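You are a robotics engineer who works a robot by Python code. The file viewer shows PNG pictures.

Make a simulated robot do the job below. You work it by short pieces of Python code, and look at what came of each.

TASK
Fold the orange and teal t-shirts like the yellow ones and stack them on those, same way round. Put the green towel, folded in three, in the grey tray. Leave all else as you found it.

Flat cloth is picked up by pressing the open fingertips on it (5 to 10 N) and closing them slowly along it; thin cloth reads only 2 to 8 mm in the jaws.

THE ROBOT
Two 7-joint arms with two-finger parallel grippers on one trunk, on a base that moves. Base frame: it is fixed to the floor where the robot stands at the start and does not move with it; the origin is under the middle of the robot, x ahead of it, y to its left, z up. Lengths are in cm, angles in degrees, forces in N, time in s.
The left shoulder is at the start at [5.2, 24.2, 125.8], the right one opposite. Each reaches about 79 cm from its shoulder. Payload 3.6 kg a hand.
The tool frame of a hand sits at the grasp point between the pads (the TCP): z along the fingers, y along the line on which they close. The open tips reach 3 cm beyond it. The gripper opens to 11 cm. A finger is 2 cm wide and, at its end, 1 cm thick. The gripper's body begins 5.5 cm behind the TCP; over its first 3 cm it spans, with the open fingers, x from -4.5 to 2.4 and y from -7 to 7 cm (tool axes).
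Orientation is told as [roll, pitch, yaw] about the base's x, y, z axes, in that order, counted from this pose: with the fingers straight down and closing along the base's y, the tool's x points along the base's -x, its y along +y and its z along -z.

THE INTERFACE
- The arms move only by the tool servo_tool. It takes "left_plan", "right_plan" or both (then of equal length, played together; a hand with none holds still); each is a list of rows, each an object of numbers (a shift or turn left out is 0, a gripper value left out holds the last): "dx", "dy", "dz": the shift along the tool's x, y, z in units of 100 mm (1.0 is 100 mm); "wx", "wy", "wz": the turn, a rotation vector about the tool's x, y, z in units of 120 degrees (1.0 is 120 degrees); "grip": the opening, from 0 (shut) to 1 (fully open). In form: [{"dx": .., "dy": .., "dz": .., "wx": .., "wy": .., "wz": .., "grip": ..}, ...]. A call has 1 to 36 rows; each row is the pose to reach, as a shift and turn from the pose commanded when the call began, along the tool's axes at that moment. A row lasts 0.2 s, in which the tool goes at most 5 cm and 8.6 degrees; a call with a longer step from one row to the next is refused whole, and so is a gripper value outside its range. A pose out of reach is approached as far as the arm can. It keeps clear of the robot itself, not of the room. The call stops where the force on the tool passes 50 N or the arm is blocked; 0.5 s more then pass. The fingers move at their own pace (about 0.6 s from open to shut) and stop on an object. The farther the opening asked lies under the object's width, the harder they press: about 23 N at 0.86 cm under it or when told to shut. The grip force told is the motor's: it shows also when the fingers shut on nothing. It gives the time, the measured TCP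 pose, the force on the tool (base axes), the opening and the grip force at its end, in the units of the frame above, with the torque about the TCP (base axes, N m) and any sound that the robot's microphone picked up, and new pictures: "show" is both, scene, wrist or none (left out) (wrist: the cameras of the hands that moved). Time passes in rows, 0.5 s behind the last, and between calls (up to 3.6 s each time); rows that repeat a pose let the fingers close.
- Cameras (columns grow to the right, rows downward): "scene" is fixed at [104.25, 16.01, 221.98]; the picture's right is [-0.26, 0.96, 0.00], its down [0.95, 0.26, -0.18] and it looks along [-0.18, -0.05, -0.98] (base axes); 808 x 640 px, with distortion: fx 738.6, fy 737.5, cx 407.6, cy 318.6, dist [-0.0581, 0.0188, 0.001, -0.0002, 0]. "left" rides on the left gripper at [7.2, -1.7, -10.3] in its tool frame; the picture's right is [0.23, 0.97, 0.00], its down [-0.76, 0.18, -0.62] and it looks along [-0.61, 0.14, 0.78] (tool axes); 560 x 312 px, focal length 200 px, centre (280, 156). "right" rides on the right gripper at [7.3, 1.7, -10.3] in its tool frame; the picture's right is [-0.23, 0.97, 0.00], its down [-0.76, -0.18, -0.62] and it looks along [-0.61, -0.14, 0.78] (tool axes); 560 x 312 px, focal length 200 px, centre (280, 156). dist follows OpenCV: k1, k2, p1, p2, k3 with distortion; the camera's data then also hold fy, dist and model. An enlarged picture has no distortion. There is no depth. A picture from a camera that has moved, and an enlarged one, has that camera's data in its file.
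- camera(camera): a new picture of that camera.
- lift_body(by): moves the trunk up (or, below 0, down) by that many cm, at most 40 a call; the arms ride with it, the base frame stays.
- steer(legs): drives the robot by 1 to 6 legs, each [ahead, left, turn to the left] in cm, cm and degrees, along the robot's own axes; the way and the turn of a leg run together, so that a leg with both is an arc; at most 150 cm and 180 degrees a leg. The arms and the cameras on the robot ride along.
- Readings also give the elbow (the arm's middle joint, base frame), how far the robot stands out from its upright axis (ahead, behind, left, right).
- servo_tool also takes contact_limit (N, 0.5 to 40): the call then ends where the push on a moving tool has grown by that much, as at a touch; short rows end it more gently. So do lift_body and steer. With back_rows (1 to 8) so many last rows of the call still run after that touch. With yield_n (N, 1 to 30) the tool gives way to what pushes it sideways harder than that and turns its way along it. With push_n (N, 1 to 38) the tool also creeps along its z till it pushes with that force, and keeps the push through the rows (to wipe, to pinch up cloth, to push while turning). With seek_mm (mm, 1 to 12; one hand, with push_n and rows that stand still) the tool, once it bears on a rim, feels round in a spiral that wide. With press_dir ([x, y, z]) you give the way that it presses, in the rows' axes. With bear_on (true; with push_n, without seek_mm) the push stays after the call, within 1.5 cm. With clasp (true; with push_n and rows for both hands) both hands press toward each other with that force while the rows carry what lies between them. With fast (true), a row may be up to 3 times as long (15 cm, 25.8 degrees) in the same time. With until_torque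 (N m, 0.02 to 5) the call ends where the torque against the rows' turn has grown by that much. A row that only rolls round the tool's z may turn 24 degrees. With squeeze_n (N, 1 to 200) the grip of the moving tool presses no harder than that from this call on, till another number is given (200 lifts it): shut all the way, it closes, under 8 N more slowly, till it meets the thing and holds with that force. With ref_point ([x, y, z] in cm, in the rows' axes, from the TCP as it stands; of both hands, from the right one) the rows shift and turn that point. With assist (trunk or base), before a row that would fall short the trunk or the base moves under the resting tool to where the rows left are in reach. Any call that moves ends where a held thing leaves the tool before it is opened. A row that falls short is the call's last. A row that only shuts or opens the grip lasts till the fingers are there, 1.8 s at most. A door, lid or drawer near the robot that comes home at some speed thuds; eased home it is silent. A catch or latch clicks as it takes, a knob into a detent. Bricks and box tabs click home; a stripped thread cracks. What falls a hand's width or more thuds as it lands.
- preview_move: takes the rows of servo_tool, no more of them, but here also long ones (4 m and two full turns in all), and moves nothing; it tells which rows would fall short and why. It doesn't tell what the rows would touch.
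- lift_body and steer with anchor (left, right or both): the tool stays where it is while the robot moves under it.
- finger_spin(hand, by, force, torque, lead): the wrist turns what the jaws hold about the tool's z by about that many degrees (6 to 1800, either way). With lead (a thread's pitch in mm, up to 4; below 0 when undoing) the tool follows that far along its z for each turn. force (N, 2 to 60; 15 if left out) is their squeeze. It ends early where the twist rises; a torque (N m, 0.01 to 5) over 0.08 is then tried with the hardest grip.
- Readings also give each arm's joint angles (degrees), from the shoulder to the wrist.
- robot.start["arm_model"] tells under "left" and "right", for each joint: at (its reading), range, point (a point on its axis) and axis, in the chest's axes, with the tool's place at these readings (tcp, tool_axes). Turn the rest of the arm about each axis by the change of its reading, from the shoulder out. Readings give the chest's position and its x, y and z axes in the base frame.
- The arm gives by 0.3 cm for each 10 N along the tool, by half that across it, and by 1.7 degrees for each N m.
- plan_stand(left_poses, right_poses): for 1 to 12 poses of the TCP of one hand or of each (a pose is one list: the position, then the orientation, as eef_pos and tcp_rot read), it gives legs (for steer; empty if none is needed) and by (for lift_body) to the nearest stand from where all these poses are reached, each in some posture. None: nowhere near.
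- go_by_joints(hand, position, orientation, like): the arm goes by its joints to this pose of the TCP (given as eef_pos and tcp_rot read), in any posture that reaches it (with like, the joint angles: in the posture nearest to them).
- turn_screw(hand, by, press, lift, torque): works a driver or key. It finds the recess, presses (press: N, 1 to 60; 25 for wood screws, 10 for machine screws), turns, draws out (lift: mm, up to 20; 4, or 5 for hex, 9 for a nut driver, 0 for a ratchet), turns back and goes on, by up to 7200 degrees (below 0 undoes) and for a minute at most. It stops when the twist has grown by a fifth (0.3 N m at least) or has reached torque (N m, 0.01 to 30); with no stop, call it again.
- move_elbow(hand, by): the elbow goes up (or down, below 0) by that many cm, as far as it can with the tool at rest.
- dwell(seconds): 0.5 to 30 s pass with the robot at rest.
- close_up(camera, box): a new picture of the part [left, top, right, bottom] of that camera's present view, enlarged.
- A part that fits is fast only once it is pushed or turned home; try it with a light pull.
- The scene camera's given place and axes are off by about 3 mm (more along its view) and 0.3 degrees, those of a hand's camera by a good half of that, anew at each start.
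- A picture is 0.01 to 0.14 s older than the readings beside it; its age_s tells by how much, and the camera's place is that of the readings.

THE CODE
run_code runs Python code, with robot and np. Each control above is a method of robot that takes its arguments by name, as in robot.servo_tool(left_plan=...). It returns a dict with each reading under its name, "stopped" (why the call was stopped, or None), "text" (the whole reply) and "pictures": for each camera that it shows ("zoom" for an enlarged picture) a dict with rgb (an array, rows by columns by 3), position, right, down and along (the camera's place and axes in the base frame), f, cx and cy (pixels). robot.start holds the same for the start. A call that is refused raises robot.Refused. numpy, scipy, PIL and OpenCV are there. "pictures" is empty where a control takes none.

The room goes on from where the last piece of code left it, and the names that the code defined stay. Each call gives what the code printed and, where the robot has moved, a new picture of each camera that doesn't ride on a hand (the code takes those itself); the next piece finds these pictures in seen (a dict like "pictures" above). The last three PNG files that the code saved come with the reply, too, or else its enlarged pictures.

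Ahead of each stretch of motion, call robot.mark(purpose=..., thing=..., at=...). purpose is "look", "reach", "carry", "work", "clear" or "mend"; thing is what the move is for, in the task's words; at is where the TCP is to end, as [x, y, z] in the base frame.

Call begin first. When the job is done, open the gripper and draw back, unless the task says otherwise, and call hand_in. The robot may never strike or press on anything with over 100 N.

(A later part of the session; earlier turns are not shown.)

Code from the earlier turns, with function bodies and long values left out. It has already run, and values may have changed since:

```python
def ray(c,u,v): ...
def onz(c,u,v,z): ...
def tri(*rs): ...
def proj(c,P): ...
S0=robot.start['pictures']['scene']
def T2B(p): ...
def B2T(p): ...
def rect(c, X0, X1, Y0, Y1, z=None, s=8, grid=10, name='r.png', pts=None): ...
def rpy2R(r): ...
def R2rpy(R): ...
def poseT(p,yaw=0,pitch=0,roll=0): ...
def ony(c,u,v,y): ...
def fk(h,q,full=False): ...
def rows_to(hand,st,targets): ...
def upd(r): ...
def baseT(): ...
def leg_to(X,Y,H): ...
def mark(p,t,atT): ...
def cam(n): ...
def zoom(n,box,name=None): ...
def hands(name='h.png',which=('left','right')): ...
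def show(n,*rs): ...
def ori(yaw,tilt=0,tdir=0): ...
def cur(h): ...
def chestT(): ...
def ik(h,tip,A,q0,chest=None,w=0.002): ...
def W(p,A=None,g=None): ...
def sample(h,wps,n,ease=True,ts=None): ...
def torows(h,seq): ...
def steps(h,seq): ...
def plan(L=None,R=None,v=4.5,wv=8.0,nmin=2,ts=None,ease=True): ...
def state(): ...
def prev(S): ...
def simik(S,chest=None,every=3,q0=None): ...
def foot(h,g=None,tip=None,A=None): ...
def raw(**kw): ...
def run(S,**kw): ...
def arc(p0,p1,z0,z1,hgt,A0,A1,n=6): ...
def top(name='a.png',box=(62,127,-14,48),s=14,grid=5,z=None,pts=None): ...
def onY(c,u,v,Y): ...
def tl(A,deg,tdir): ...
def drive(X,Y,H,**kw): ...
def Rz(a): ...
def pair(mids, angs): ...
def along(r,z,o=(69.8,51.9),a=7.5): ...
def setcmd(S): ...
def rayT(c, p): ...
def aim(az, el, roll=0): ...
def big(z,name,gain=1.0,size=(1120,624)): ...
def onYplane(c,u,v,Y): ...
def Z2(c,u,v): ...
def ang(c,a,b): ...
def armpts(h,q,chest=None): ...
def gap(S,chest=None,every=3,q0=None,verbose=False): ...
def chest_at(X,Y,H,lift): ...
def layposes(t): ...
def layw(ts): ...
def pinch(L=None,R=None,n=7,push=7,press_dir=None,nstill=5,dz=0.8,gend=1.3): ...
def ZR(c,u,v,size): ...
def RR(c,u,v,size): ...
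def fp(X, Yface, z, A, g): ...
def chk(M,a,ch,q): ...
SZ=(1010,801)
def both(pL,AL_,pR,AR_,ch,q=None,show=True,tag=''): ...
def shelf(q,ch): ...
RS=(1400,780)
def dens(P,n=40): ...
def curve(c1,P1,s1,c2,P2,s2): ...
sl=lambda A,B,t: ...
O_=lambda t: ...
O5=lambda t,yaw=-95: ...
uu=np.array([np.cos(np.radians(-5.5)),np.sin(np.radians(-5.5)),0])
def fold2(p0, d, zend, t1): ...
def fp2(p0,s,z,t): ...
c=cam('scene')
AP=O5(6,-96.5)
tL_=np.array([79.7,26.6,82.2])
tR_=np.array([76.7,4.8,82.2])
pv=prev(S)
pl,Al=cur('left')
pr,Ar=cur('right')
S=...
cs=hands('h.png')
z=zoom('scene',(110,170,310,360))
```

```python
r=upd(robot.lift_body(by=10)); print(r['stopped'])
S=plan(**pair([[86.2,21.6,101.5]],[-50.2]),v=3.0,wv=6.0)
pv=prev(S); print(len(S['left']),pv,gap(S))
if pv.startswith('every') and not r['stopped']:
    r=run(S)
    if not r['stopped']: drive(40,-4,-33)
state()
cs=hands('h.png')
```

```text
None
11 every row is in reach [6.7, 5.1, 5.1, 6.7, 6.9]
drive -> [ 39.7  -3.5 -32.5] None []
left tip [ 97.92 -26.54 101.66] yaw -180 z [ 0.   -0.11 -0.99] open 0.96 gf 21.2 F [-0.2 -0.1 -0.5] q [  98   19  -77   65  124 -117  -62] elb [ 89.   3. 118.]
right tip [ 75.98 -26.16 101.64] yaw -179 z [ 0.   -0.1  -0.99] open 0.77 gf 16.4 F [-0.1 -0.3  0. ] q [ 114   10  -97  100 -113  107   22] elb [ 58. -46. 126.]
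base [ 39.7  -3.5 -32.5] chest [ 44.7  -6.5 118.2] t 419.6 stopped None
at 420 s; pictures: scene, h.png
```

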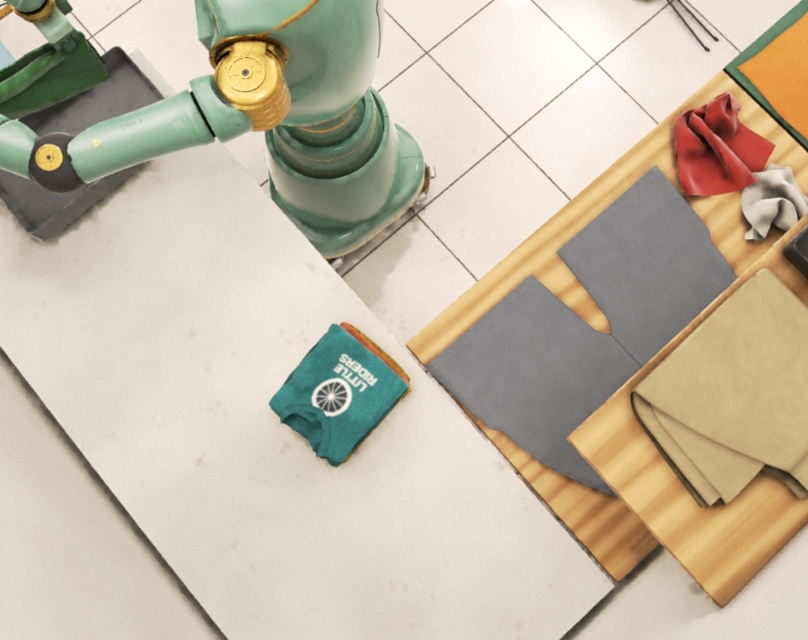

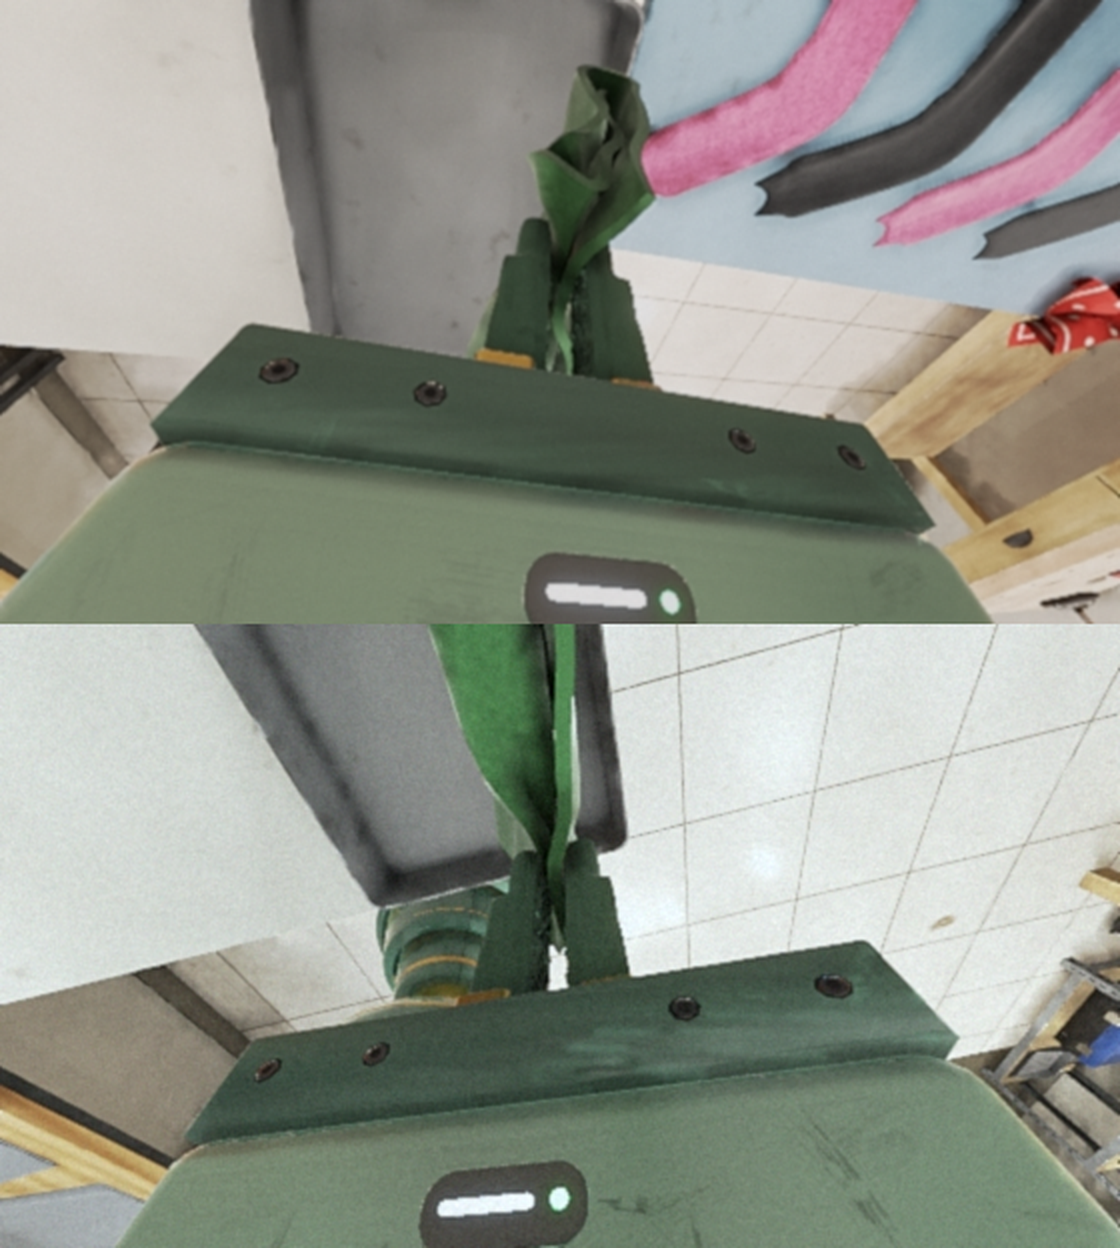

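```python
z=zoom('scene',(0,10,200,170)); big(z,'s.png',1.3,(1010,801))
zl=zoom('left',(230,0,370,100)); big(zl,'l.png',1.6,(1120,624))
print('tray rim R',[B2T(onz(cs[1],u/2,(v-624)/2,85.5)).round(1).tolist() for u,v in((196,628),(372,905),(626,842),(604,628))])
print('tray rim L',[B2T(onz(cs[0],u/2,v/2,85.5)).round(1).tolist() for u,v in((249,2),(308,330),(643,15),(630,68))])
for zz in(89,90,91,92): print(zz,[B2T(onz(cs[0],u/2,v/2,zz)).round(1).tolist() for u,v in((581,68),(638,84))])
```

```text
tray rim R [[87.1, -9.8, 85.5], [68.3, -10.0, 85.5], [68.3, -31.6, 85.5], [82.2, -31.9, 85.5]]
tray rim L [[100.8, -10.1, 85.5], [76.3, -9.7, 85.5], [105.3, -31.7, 85.5], [102.5, -31.9, 85.5]]
89 [[102.2, -28.1, 89.0], [102.2, -31.6, 89.0]]
90 [[102.3, -28.0, 90.0], [102.3, -31.3, 90.0]]
91 [[102.4, -27.8, 91.0], [102.4, -31.0, 91.0]]
92 [[102.5, -27.6, 92.0], [102.5, -30.7, 92.0]]
at 422 s; pictures: s.png, l.png
```

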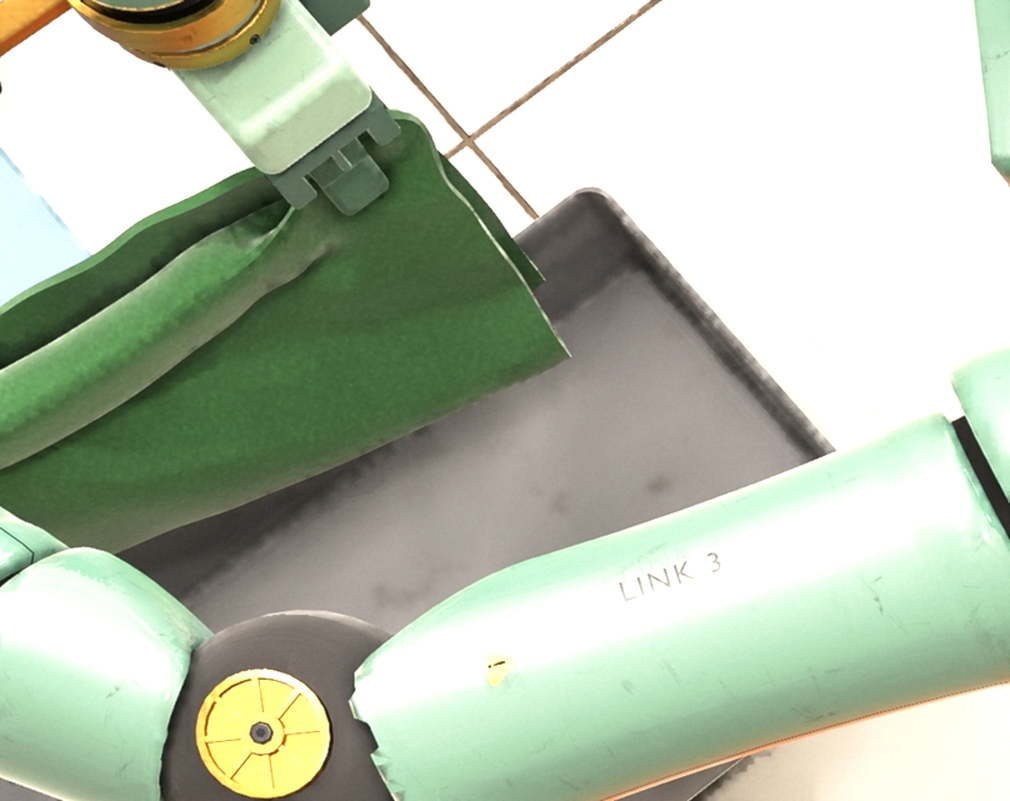

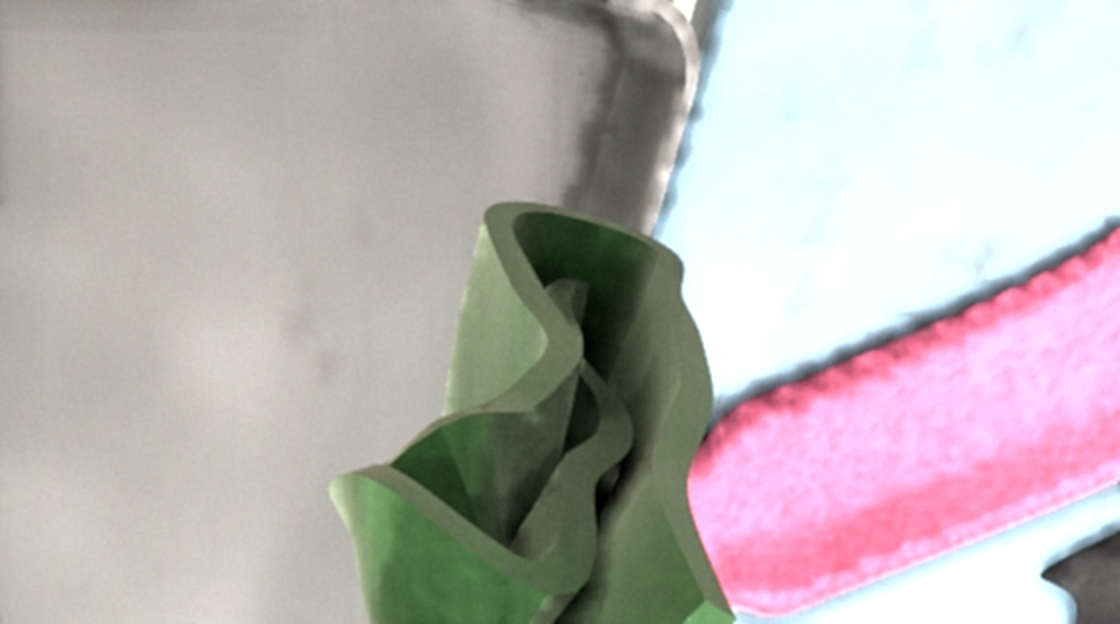

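```python
print([B2T(onz(*ZR(z,u,v,SZ),90.3)).round(1).tolist() for u,v in((570,357),(545,280),(120,552))])
pl,Al=cur('left');pr,Ar=cur('right')
P=pair([[86.8,-24.2,97],[86.8,-23.5,92.3],[86.8,-21.3,88.4],[86.8,-18.9,84.9],[86.8,-17.8,82.3]],[0.6]*5)
for k in P:
    P[k]=[W(p,tl(A,t,-90)) for (p,A,g),t in zip(P[k],(0,1,4,7,9))]
S=plan(**P,v=2.0)
pv=prev(S); print(len(S['left']),pv,gap(S)); simik(S,every=6)
if pv.startswith('every'):
    r=run(S); state()
    cs=hands('h.png')
    z=zoom('scene',(0,30,240,250)); big(z,'s.png',1.3,(1010,801))
```

```text
[[73.9, -22.0, 90.3], [72.6, -25.4, 90.3], [92.5, -27.1, 90.3]]
14 every row is in reach [6.9, 6.9, 6.9, 6.9, 6.9, 6.9]
l 0 [ 98. -26. 101.] [  98   20  -77   66  124 -117  -62] err 0.0 0.0 elb [ 89.   3. 118.]
l 6 [ 98. -23.  92.] [  86   27  -77   76  111 -104  -67] err 0.0 0.0 elb [ 90.   7. 112.]
l 12 [ 98. -18.  83.] [ 71  39 -74  86  97 -86 -78] err 0.0 0.0 elb [ 88.  15. 107.]
l 13 [ 98. -18.  82.] [ 71  39 -74  86  97 -85 -79] err 0.0 0.0 elb [ 88.  15. 106.]
r 0 [ 76. -26. 101.] [ 114    9  -97  100 -113  107   22] err 0.0 0.0 elb [ 58. -46. 126.]
r 6 [ 76. -23.  92.] [ 103    3 -103   99 -122  100   31] err 0.0 0.0 elb [ 60. -44. 120.]
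r 12 [ 76. -18.  83.] [  94  -12 -112   88 -130   99   38] err 0.0 0.0 elb [ 63. -36. 114.]
r 13 [ 76. -18.  82.] [  94  -12 -112   87 -130   99   39] err 0.0 0.0 elb [ 63. -36. 114.]
left tip [ 97.7  -17.82  82.36] yaw -179 z [ 0.   -0.26 -0.96] open 0.96 gf 21.3 F [-0.7 -0.1  0.3] q [ 69  39 -71  86  96 -86 -78] elb [ 88.  15. 106.]
right tip [ 75.83 -17.7   82.34] yaw -179 z [ 0.   -0.25 -0.97] open 0.77 gf 16.2 F [-0.8  0.1  3.3] q [  95  -12 -113   87 -129   98   39] elb [ 64. -36. 115.]
base [ 39.7  -3.5 -32.5] chest [ 44.7  -6.5 118.2] t 424.8 stopped None
at 425 s; pictures: scene, h.png, s.png
```

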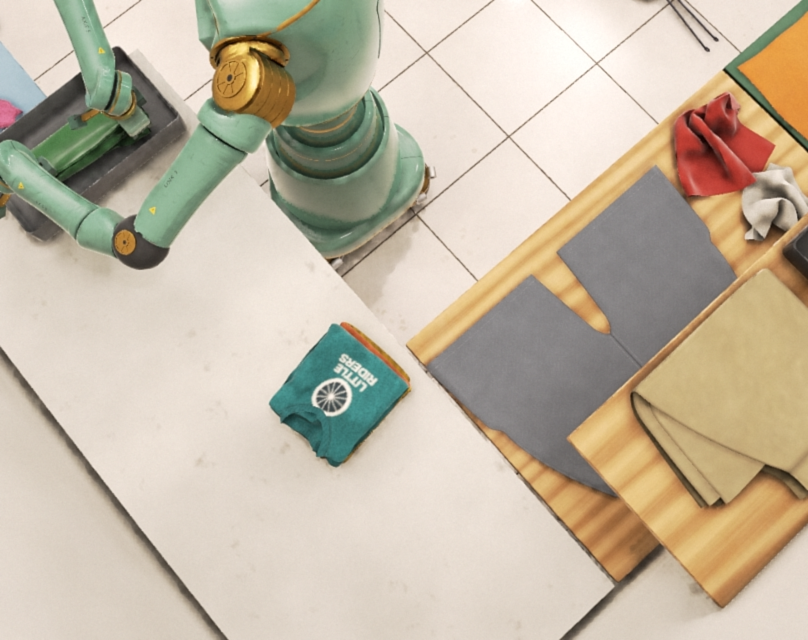

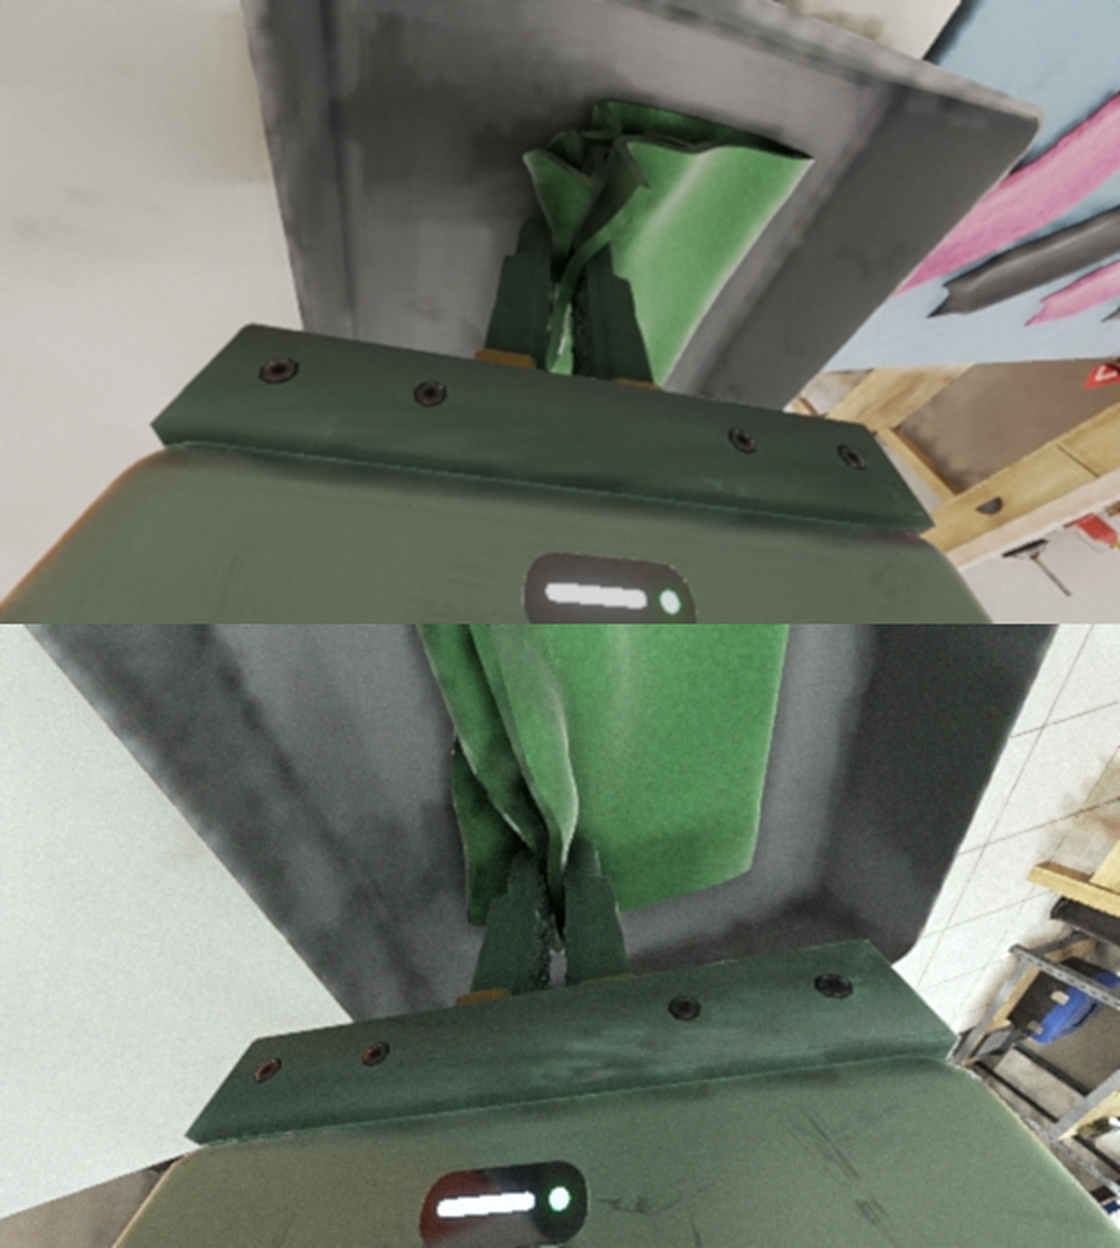

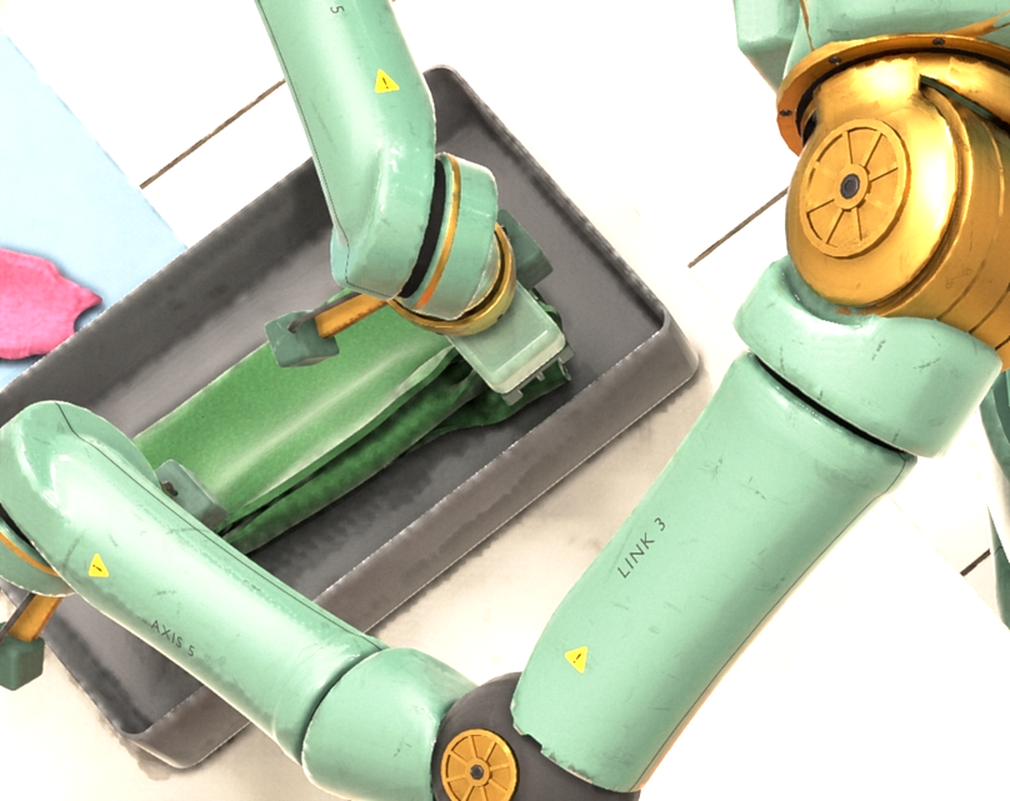

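```python
print('fold edge L',[B2T(onz(cs[0],u/2,v/2,81.0)).round(1).tolist() for u,v in((812,157),(740,255),(662,382))],'bottom corner',B2T(onz(cs[0],597/2,101/2,80.8)).round(1))
print('fold edge R',[B2T(onz(cs[1],u/2,(v-624)/2,81.0)).round(1).tolist() for u,v in((750,868),(785,628))],'bulge',[B2T(onz(cs[1],u/2,(v-624)/2,81.0)).round(1).tolist() for u,v in((470,922),(452,760))])
print('wall foot',[B2T(onz(cs[0],u/2,v/2,80.4)).round(1).tolist() for u,v in((897,88),(700,385),(322,60))])
zl=zoom('left',(245,35,425,135)); big(zl,'l.png',1.9,(1400,780))
zr=zoom('right',(180,10,400,170)); big(zr,'r.png',1.7,(1400,780))
z=zoom('scene',(85,85,175,165)); big(z,'s.png',1.7,(1010,801))
```

```text
fold edge L [[102.2, -28.5, 81.0], [97.2, -27.9, 81.0], [87.6, -27.8, 81.0]] bottom corner [102.4 -18.4  80.8]
fold edge R [[72.1, -26.7, 81.0], [81.2, -27.2, 81.0]] bulge [[74.0, -13.6, 81.0], [80.2, -15.2, 81.0]]
wall foot [[105.3, -31.3, 80.4], [86.3, -31.9, 80.4], [101.8, -10.2, 80.4]]
at 425 s; pictures: l.png, r.png, s.png
```

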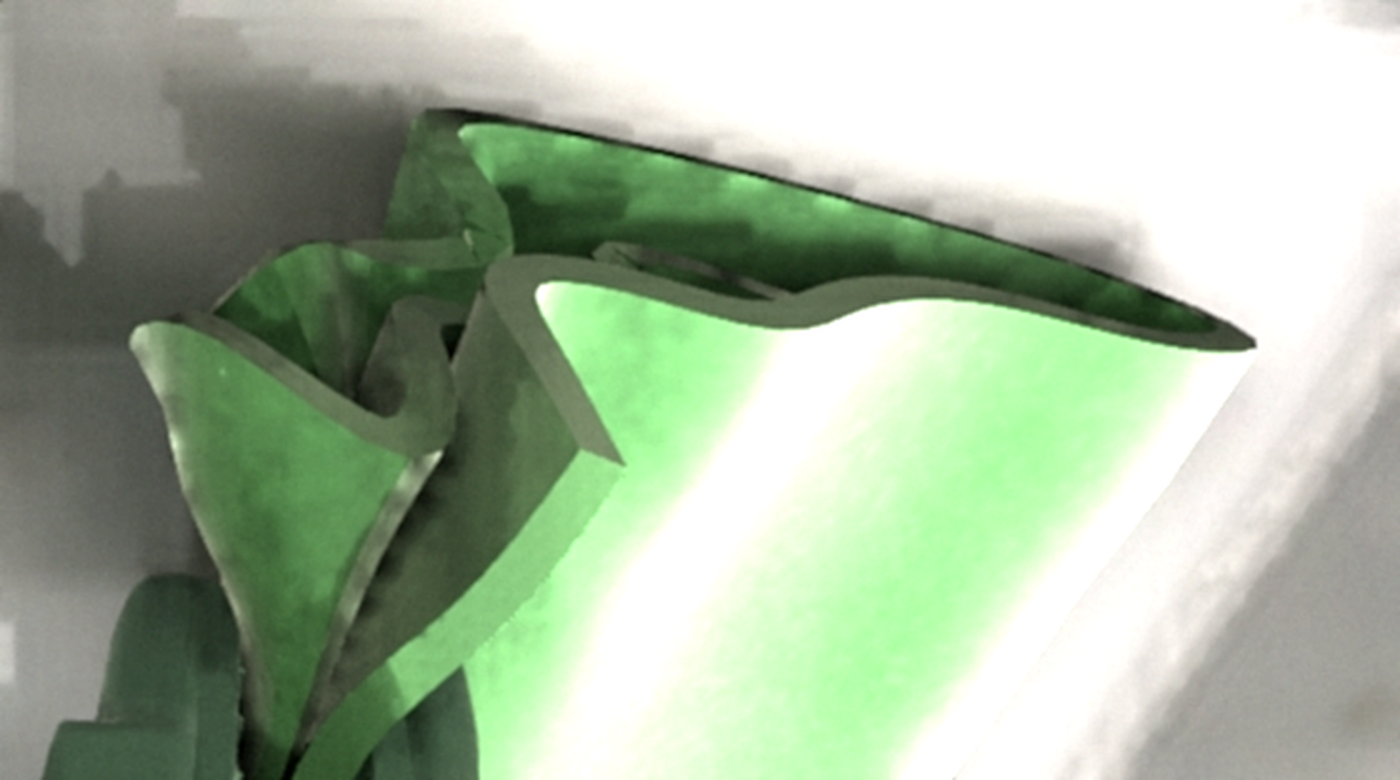

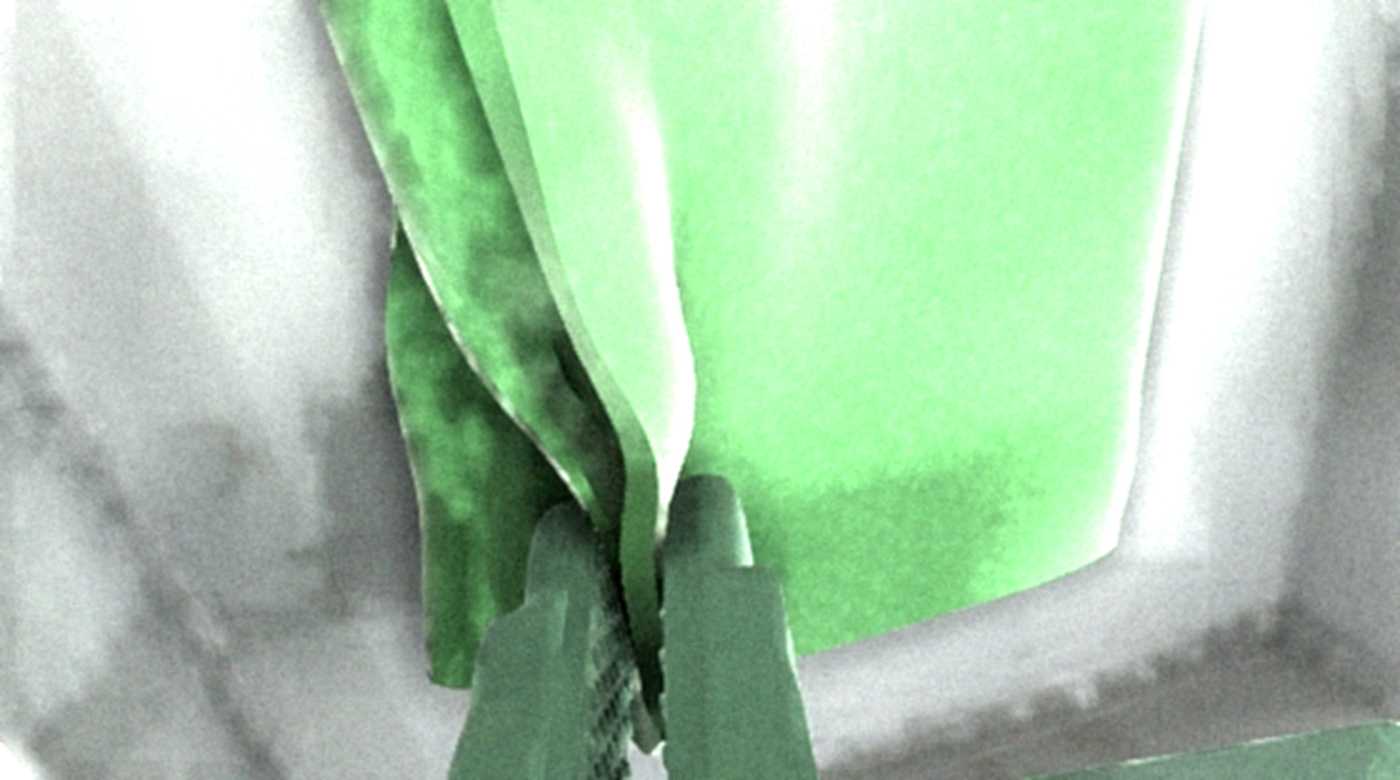

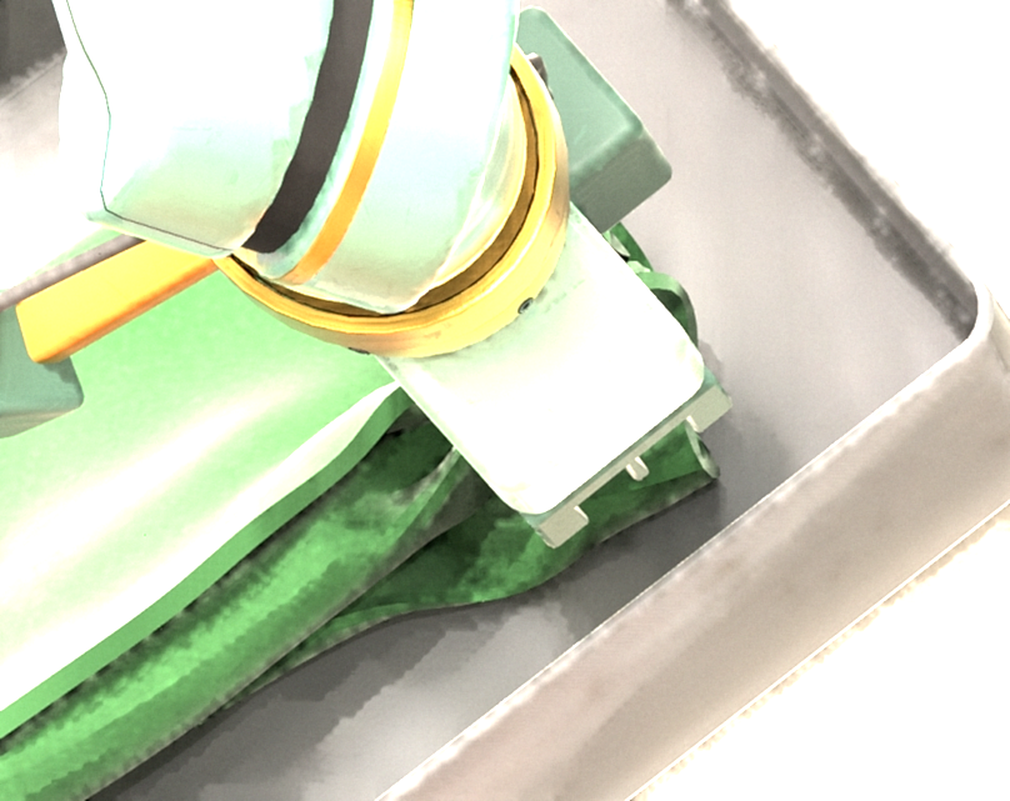

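```python
pl,Al=cur('left');pr,Ar=cur('right')
def rel(p,A,dz):
    return [W(p+[0,0.9,0.0],tl(A,-3,-90),2.2),W(p+[0,2.0,dz*0.6],tl(A,-7,-90),3.0),W(p+[0,3.1,dz],tl(A,-11,-90),3.2),W(p+[0,3.3,2.5],tl(A,-13,-90),3.2),W(p+[0,3.0,8],tl(A,-14,-90),3.2)]
S=plan(L=rel(pl,Al,-0.1),R=rel(pr,Ar,-0.25),v=2.5,nmin=14,ts=[0,0.22,0.42,0.6,0.78,1])
pv=prev(S); print(len(S['left']),pv,gap(S))
mark('clear','green towel',pl+[0,3,11])
if pv.startswith('every'):
    r=run(S); state()
    cs=hands('h.png')
    z=zoom('scene',(0,30,240,250)); big(z,'s.png',1.3,(1010,801))
```

```text
14 every row is in reach [6.8, 6.8, 6.8, 6.8, 6.8, 6.8]
left tip [ 97.73 -14.92  90.35] yaw -179 z [ 0.   -0.03 -1.  ] open 3.24 gf 0.1 F [ 0.   0.  -0.3] q [  84   38  -78   88  114 -111  -62] elb [ 90.  14. 112.]
right tip [ 75.83 -14.68  90.29] yaw -179 z [ 0.   -0.01 -1.  ] open 3.29 gf 0.0 F [-0.6 -0.4  0.5] q [  98   -5  -99   95 -122   98   37] elb [ 62. -40. 117.]
base [ 39.7  -3.5 -32.5] chest [ 44.7  -6.5 118.2] t 428.2 stopped None
at 428 s; pictures: scene, h.png, s.png
```

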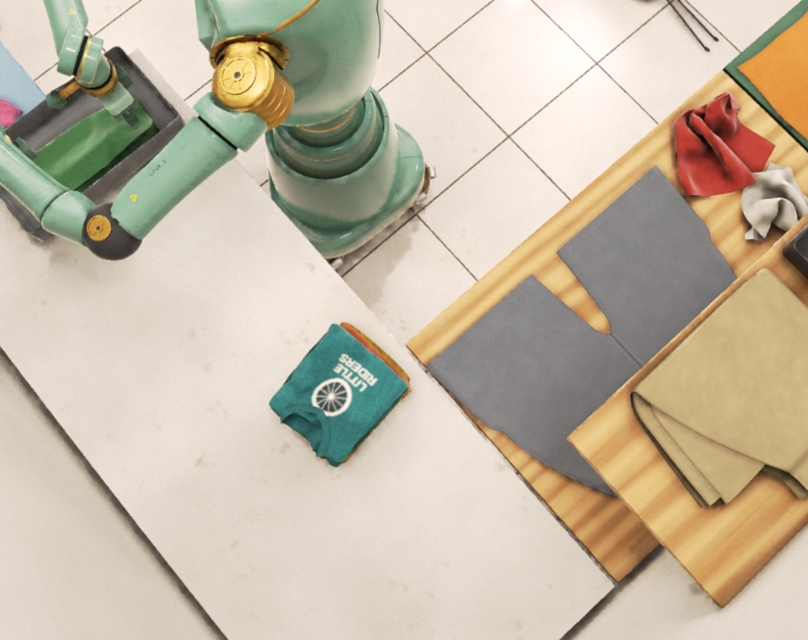

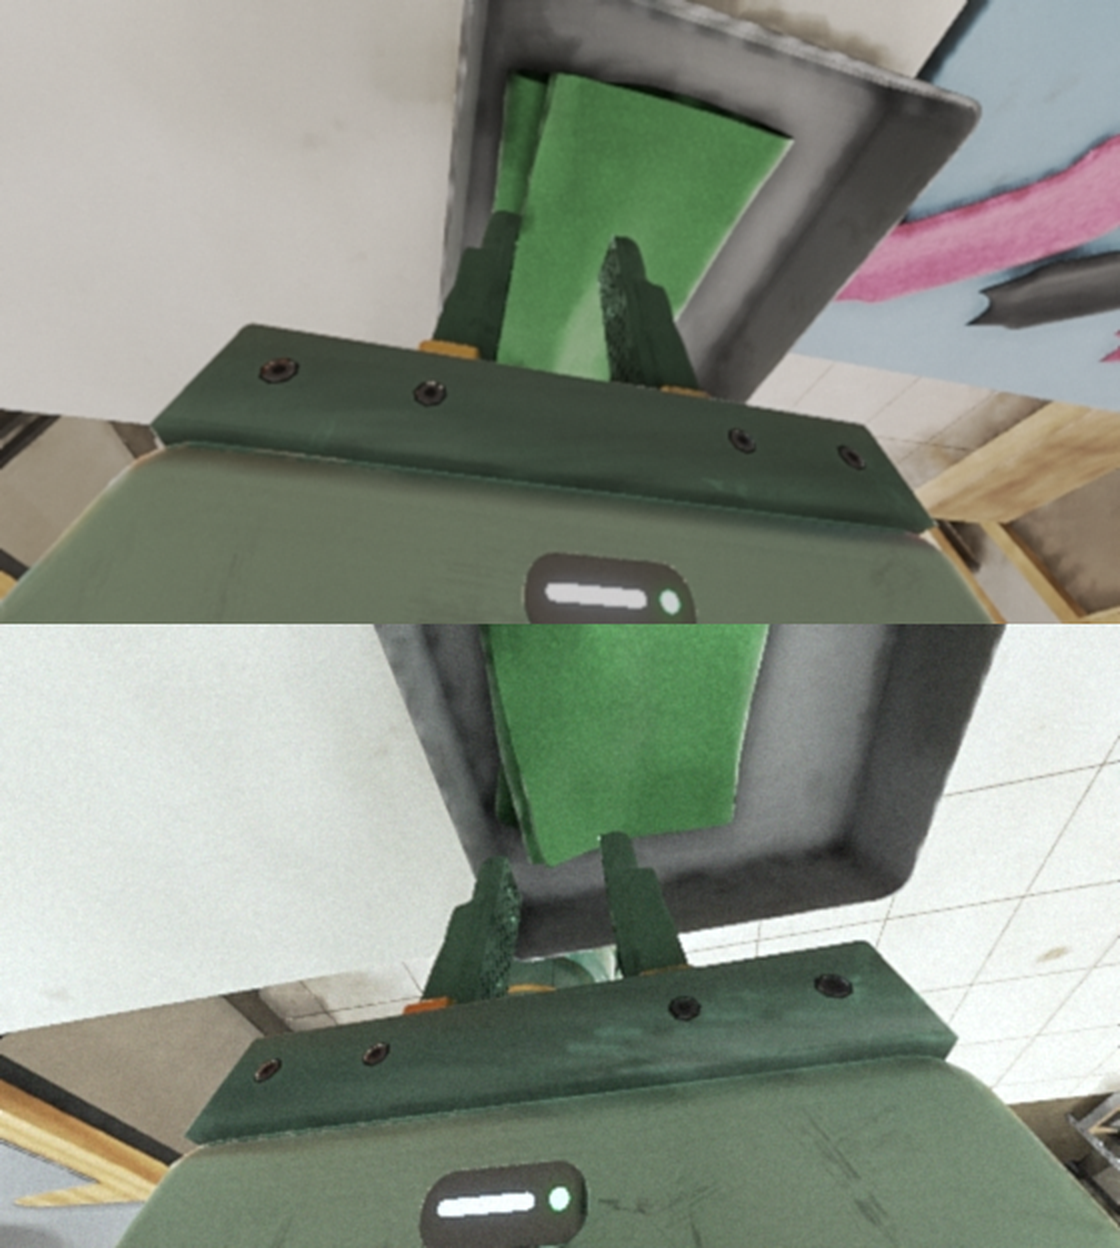

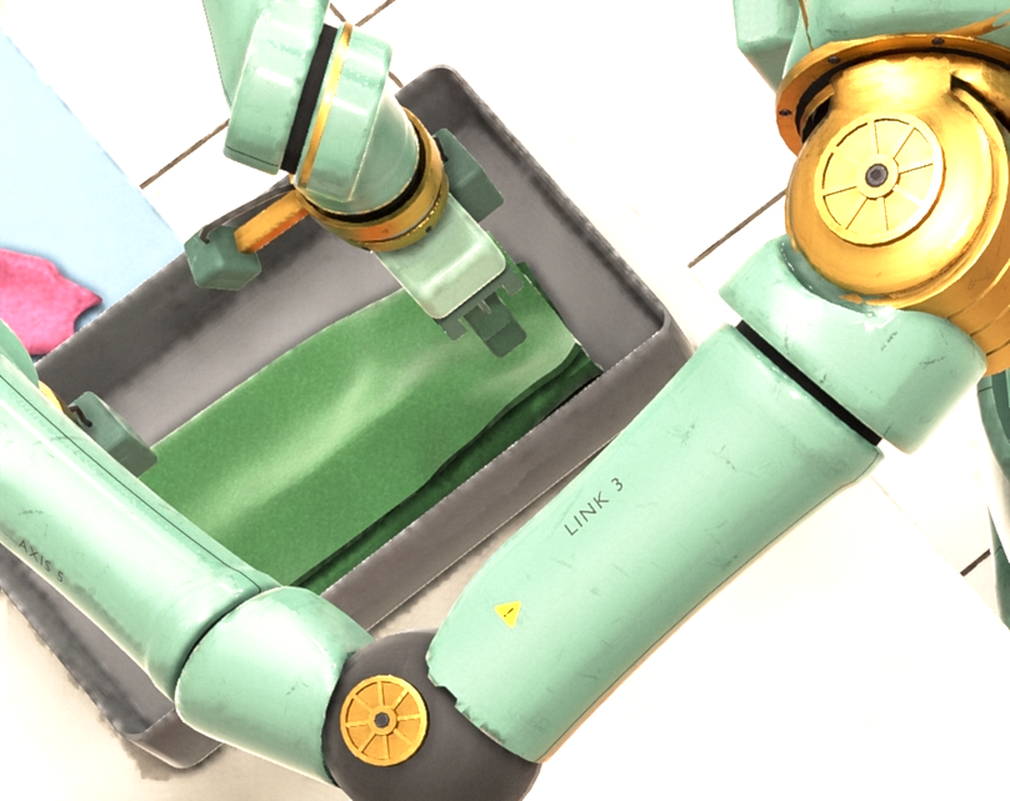

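```python
zr=zoom('right',(200,20,400,140)); big(zr,'r.png',1.7,(1400,780))
z=zoom('scene',(95,85,175,155)); big(z,'s.png',1.6,(1010,801))
zl=zoom('left',(230,15,420,120)); big(zl,'l.png',1.5,(1120,624))
print('far end',[B2T(onz(cs[0],u/2,v/2,81.2)).round(1).tolist() for u,v in((510,74),(553,74),(793,140),(690,305))])
print('near end',[B2T(onz(cs[1],u/2,(v-624)/2,81.2)).round(1).tolist() for u,v in((500,822),(548,864),(733,820),(768,628),(482,628))])
```

```text
far end [[101.3, -11.7, 81.2], [101.8, -13.8, 81.2], [102.0, -27.2, 81.2], [90.2, -26.7, 81.2]]
near end [[74.7, -10.9, 81.2], [71.4, -13.1, 81.2], [71.9, -24.3, 81.2], [80.8, -25.3, 81.2], [83.4, -12.8, 81.2]]
at 428 s; pictures: r.png, s.png, l.png
```

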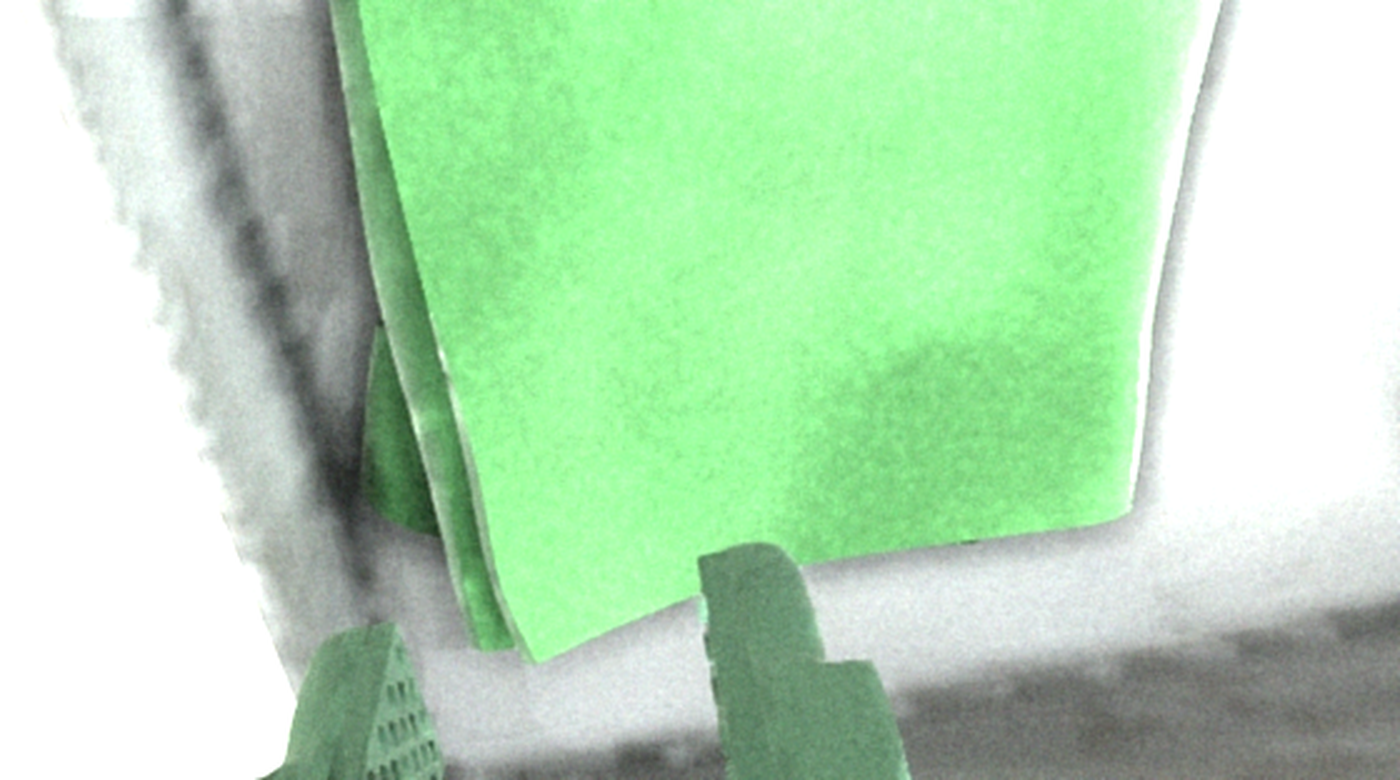

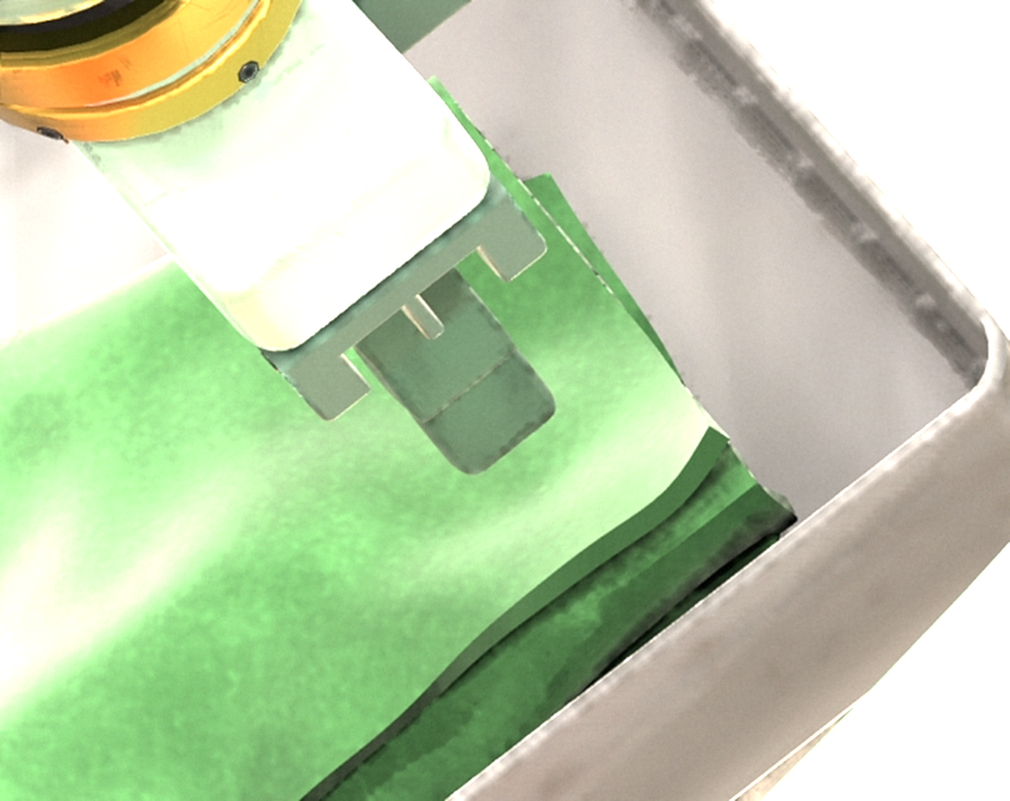

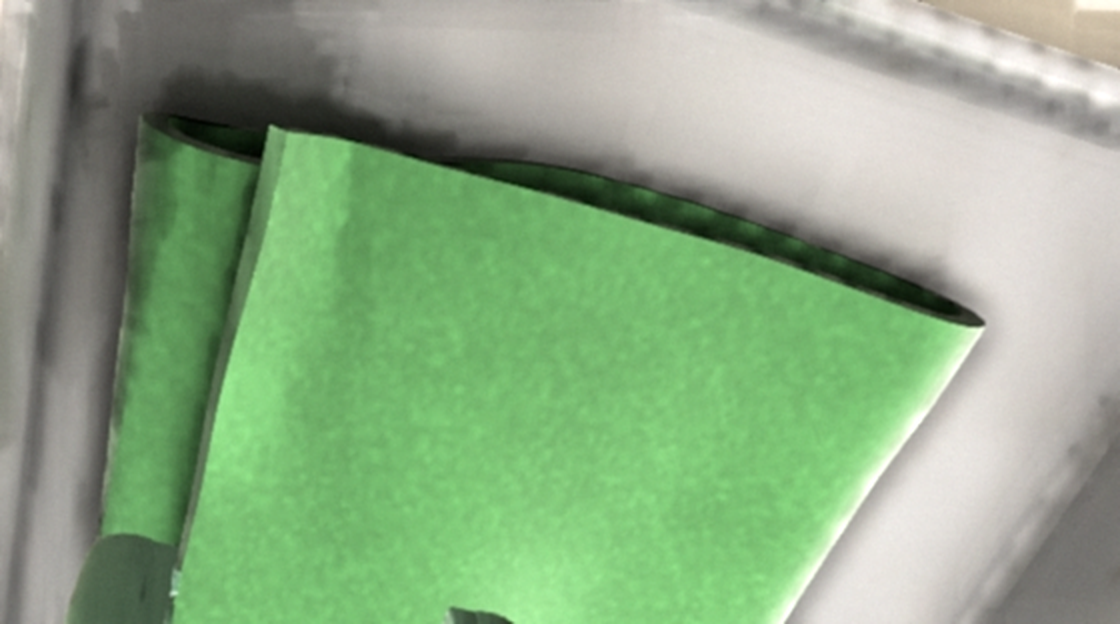

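```python
for nm,a,b in(('top flap corner',(538,660),(712,428)),('fold1 corner',(478,648),(757,487)),('fold1 corner alt',(478,648),(795,518)),('bulge',(368,510),(778,537)),('fold2 corner',(1130,512),(437,77)),('flap1 corner',(968,542),(550,175))):
    p,e=tri(RR(zr,*a,RS),RR(z,*b,SZ)); print(nm,B2T(p).round(1),np.round(e,2))
zr=zoom('right',(230,70,310,130)); big(zr,'r.png',1.5,(1120,624))
z=zoom('scene',(135,105,175,145)); big(z,'s.png',2.0,(1010,801))
zc=top('a.png',box=(64,110,-36,-6),s=24,z=81.3,grid=2)
```

```text
top flap corner [ 72.9 -13.4  84. ] [0.21 0.21]
fold1 corner [ 72.9 -12.4  83.3] [0.2 0.2]
fold1 corner alt [ 72.6 -12.1  82.3] [0.37 0.37]
bulge [ 74.2 -11.4  82.2] [0.94 0.94]
fold2 corner [ 72.4 -23.8  81.8] [0.28 0.28]
flap1 corner [ 72.  -21.3  81. ] [0.21 0.21]
at 428 s; pictures: r.png, s.png, a.png
```

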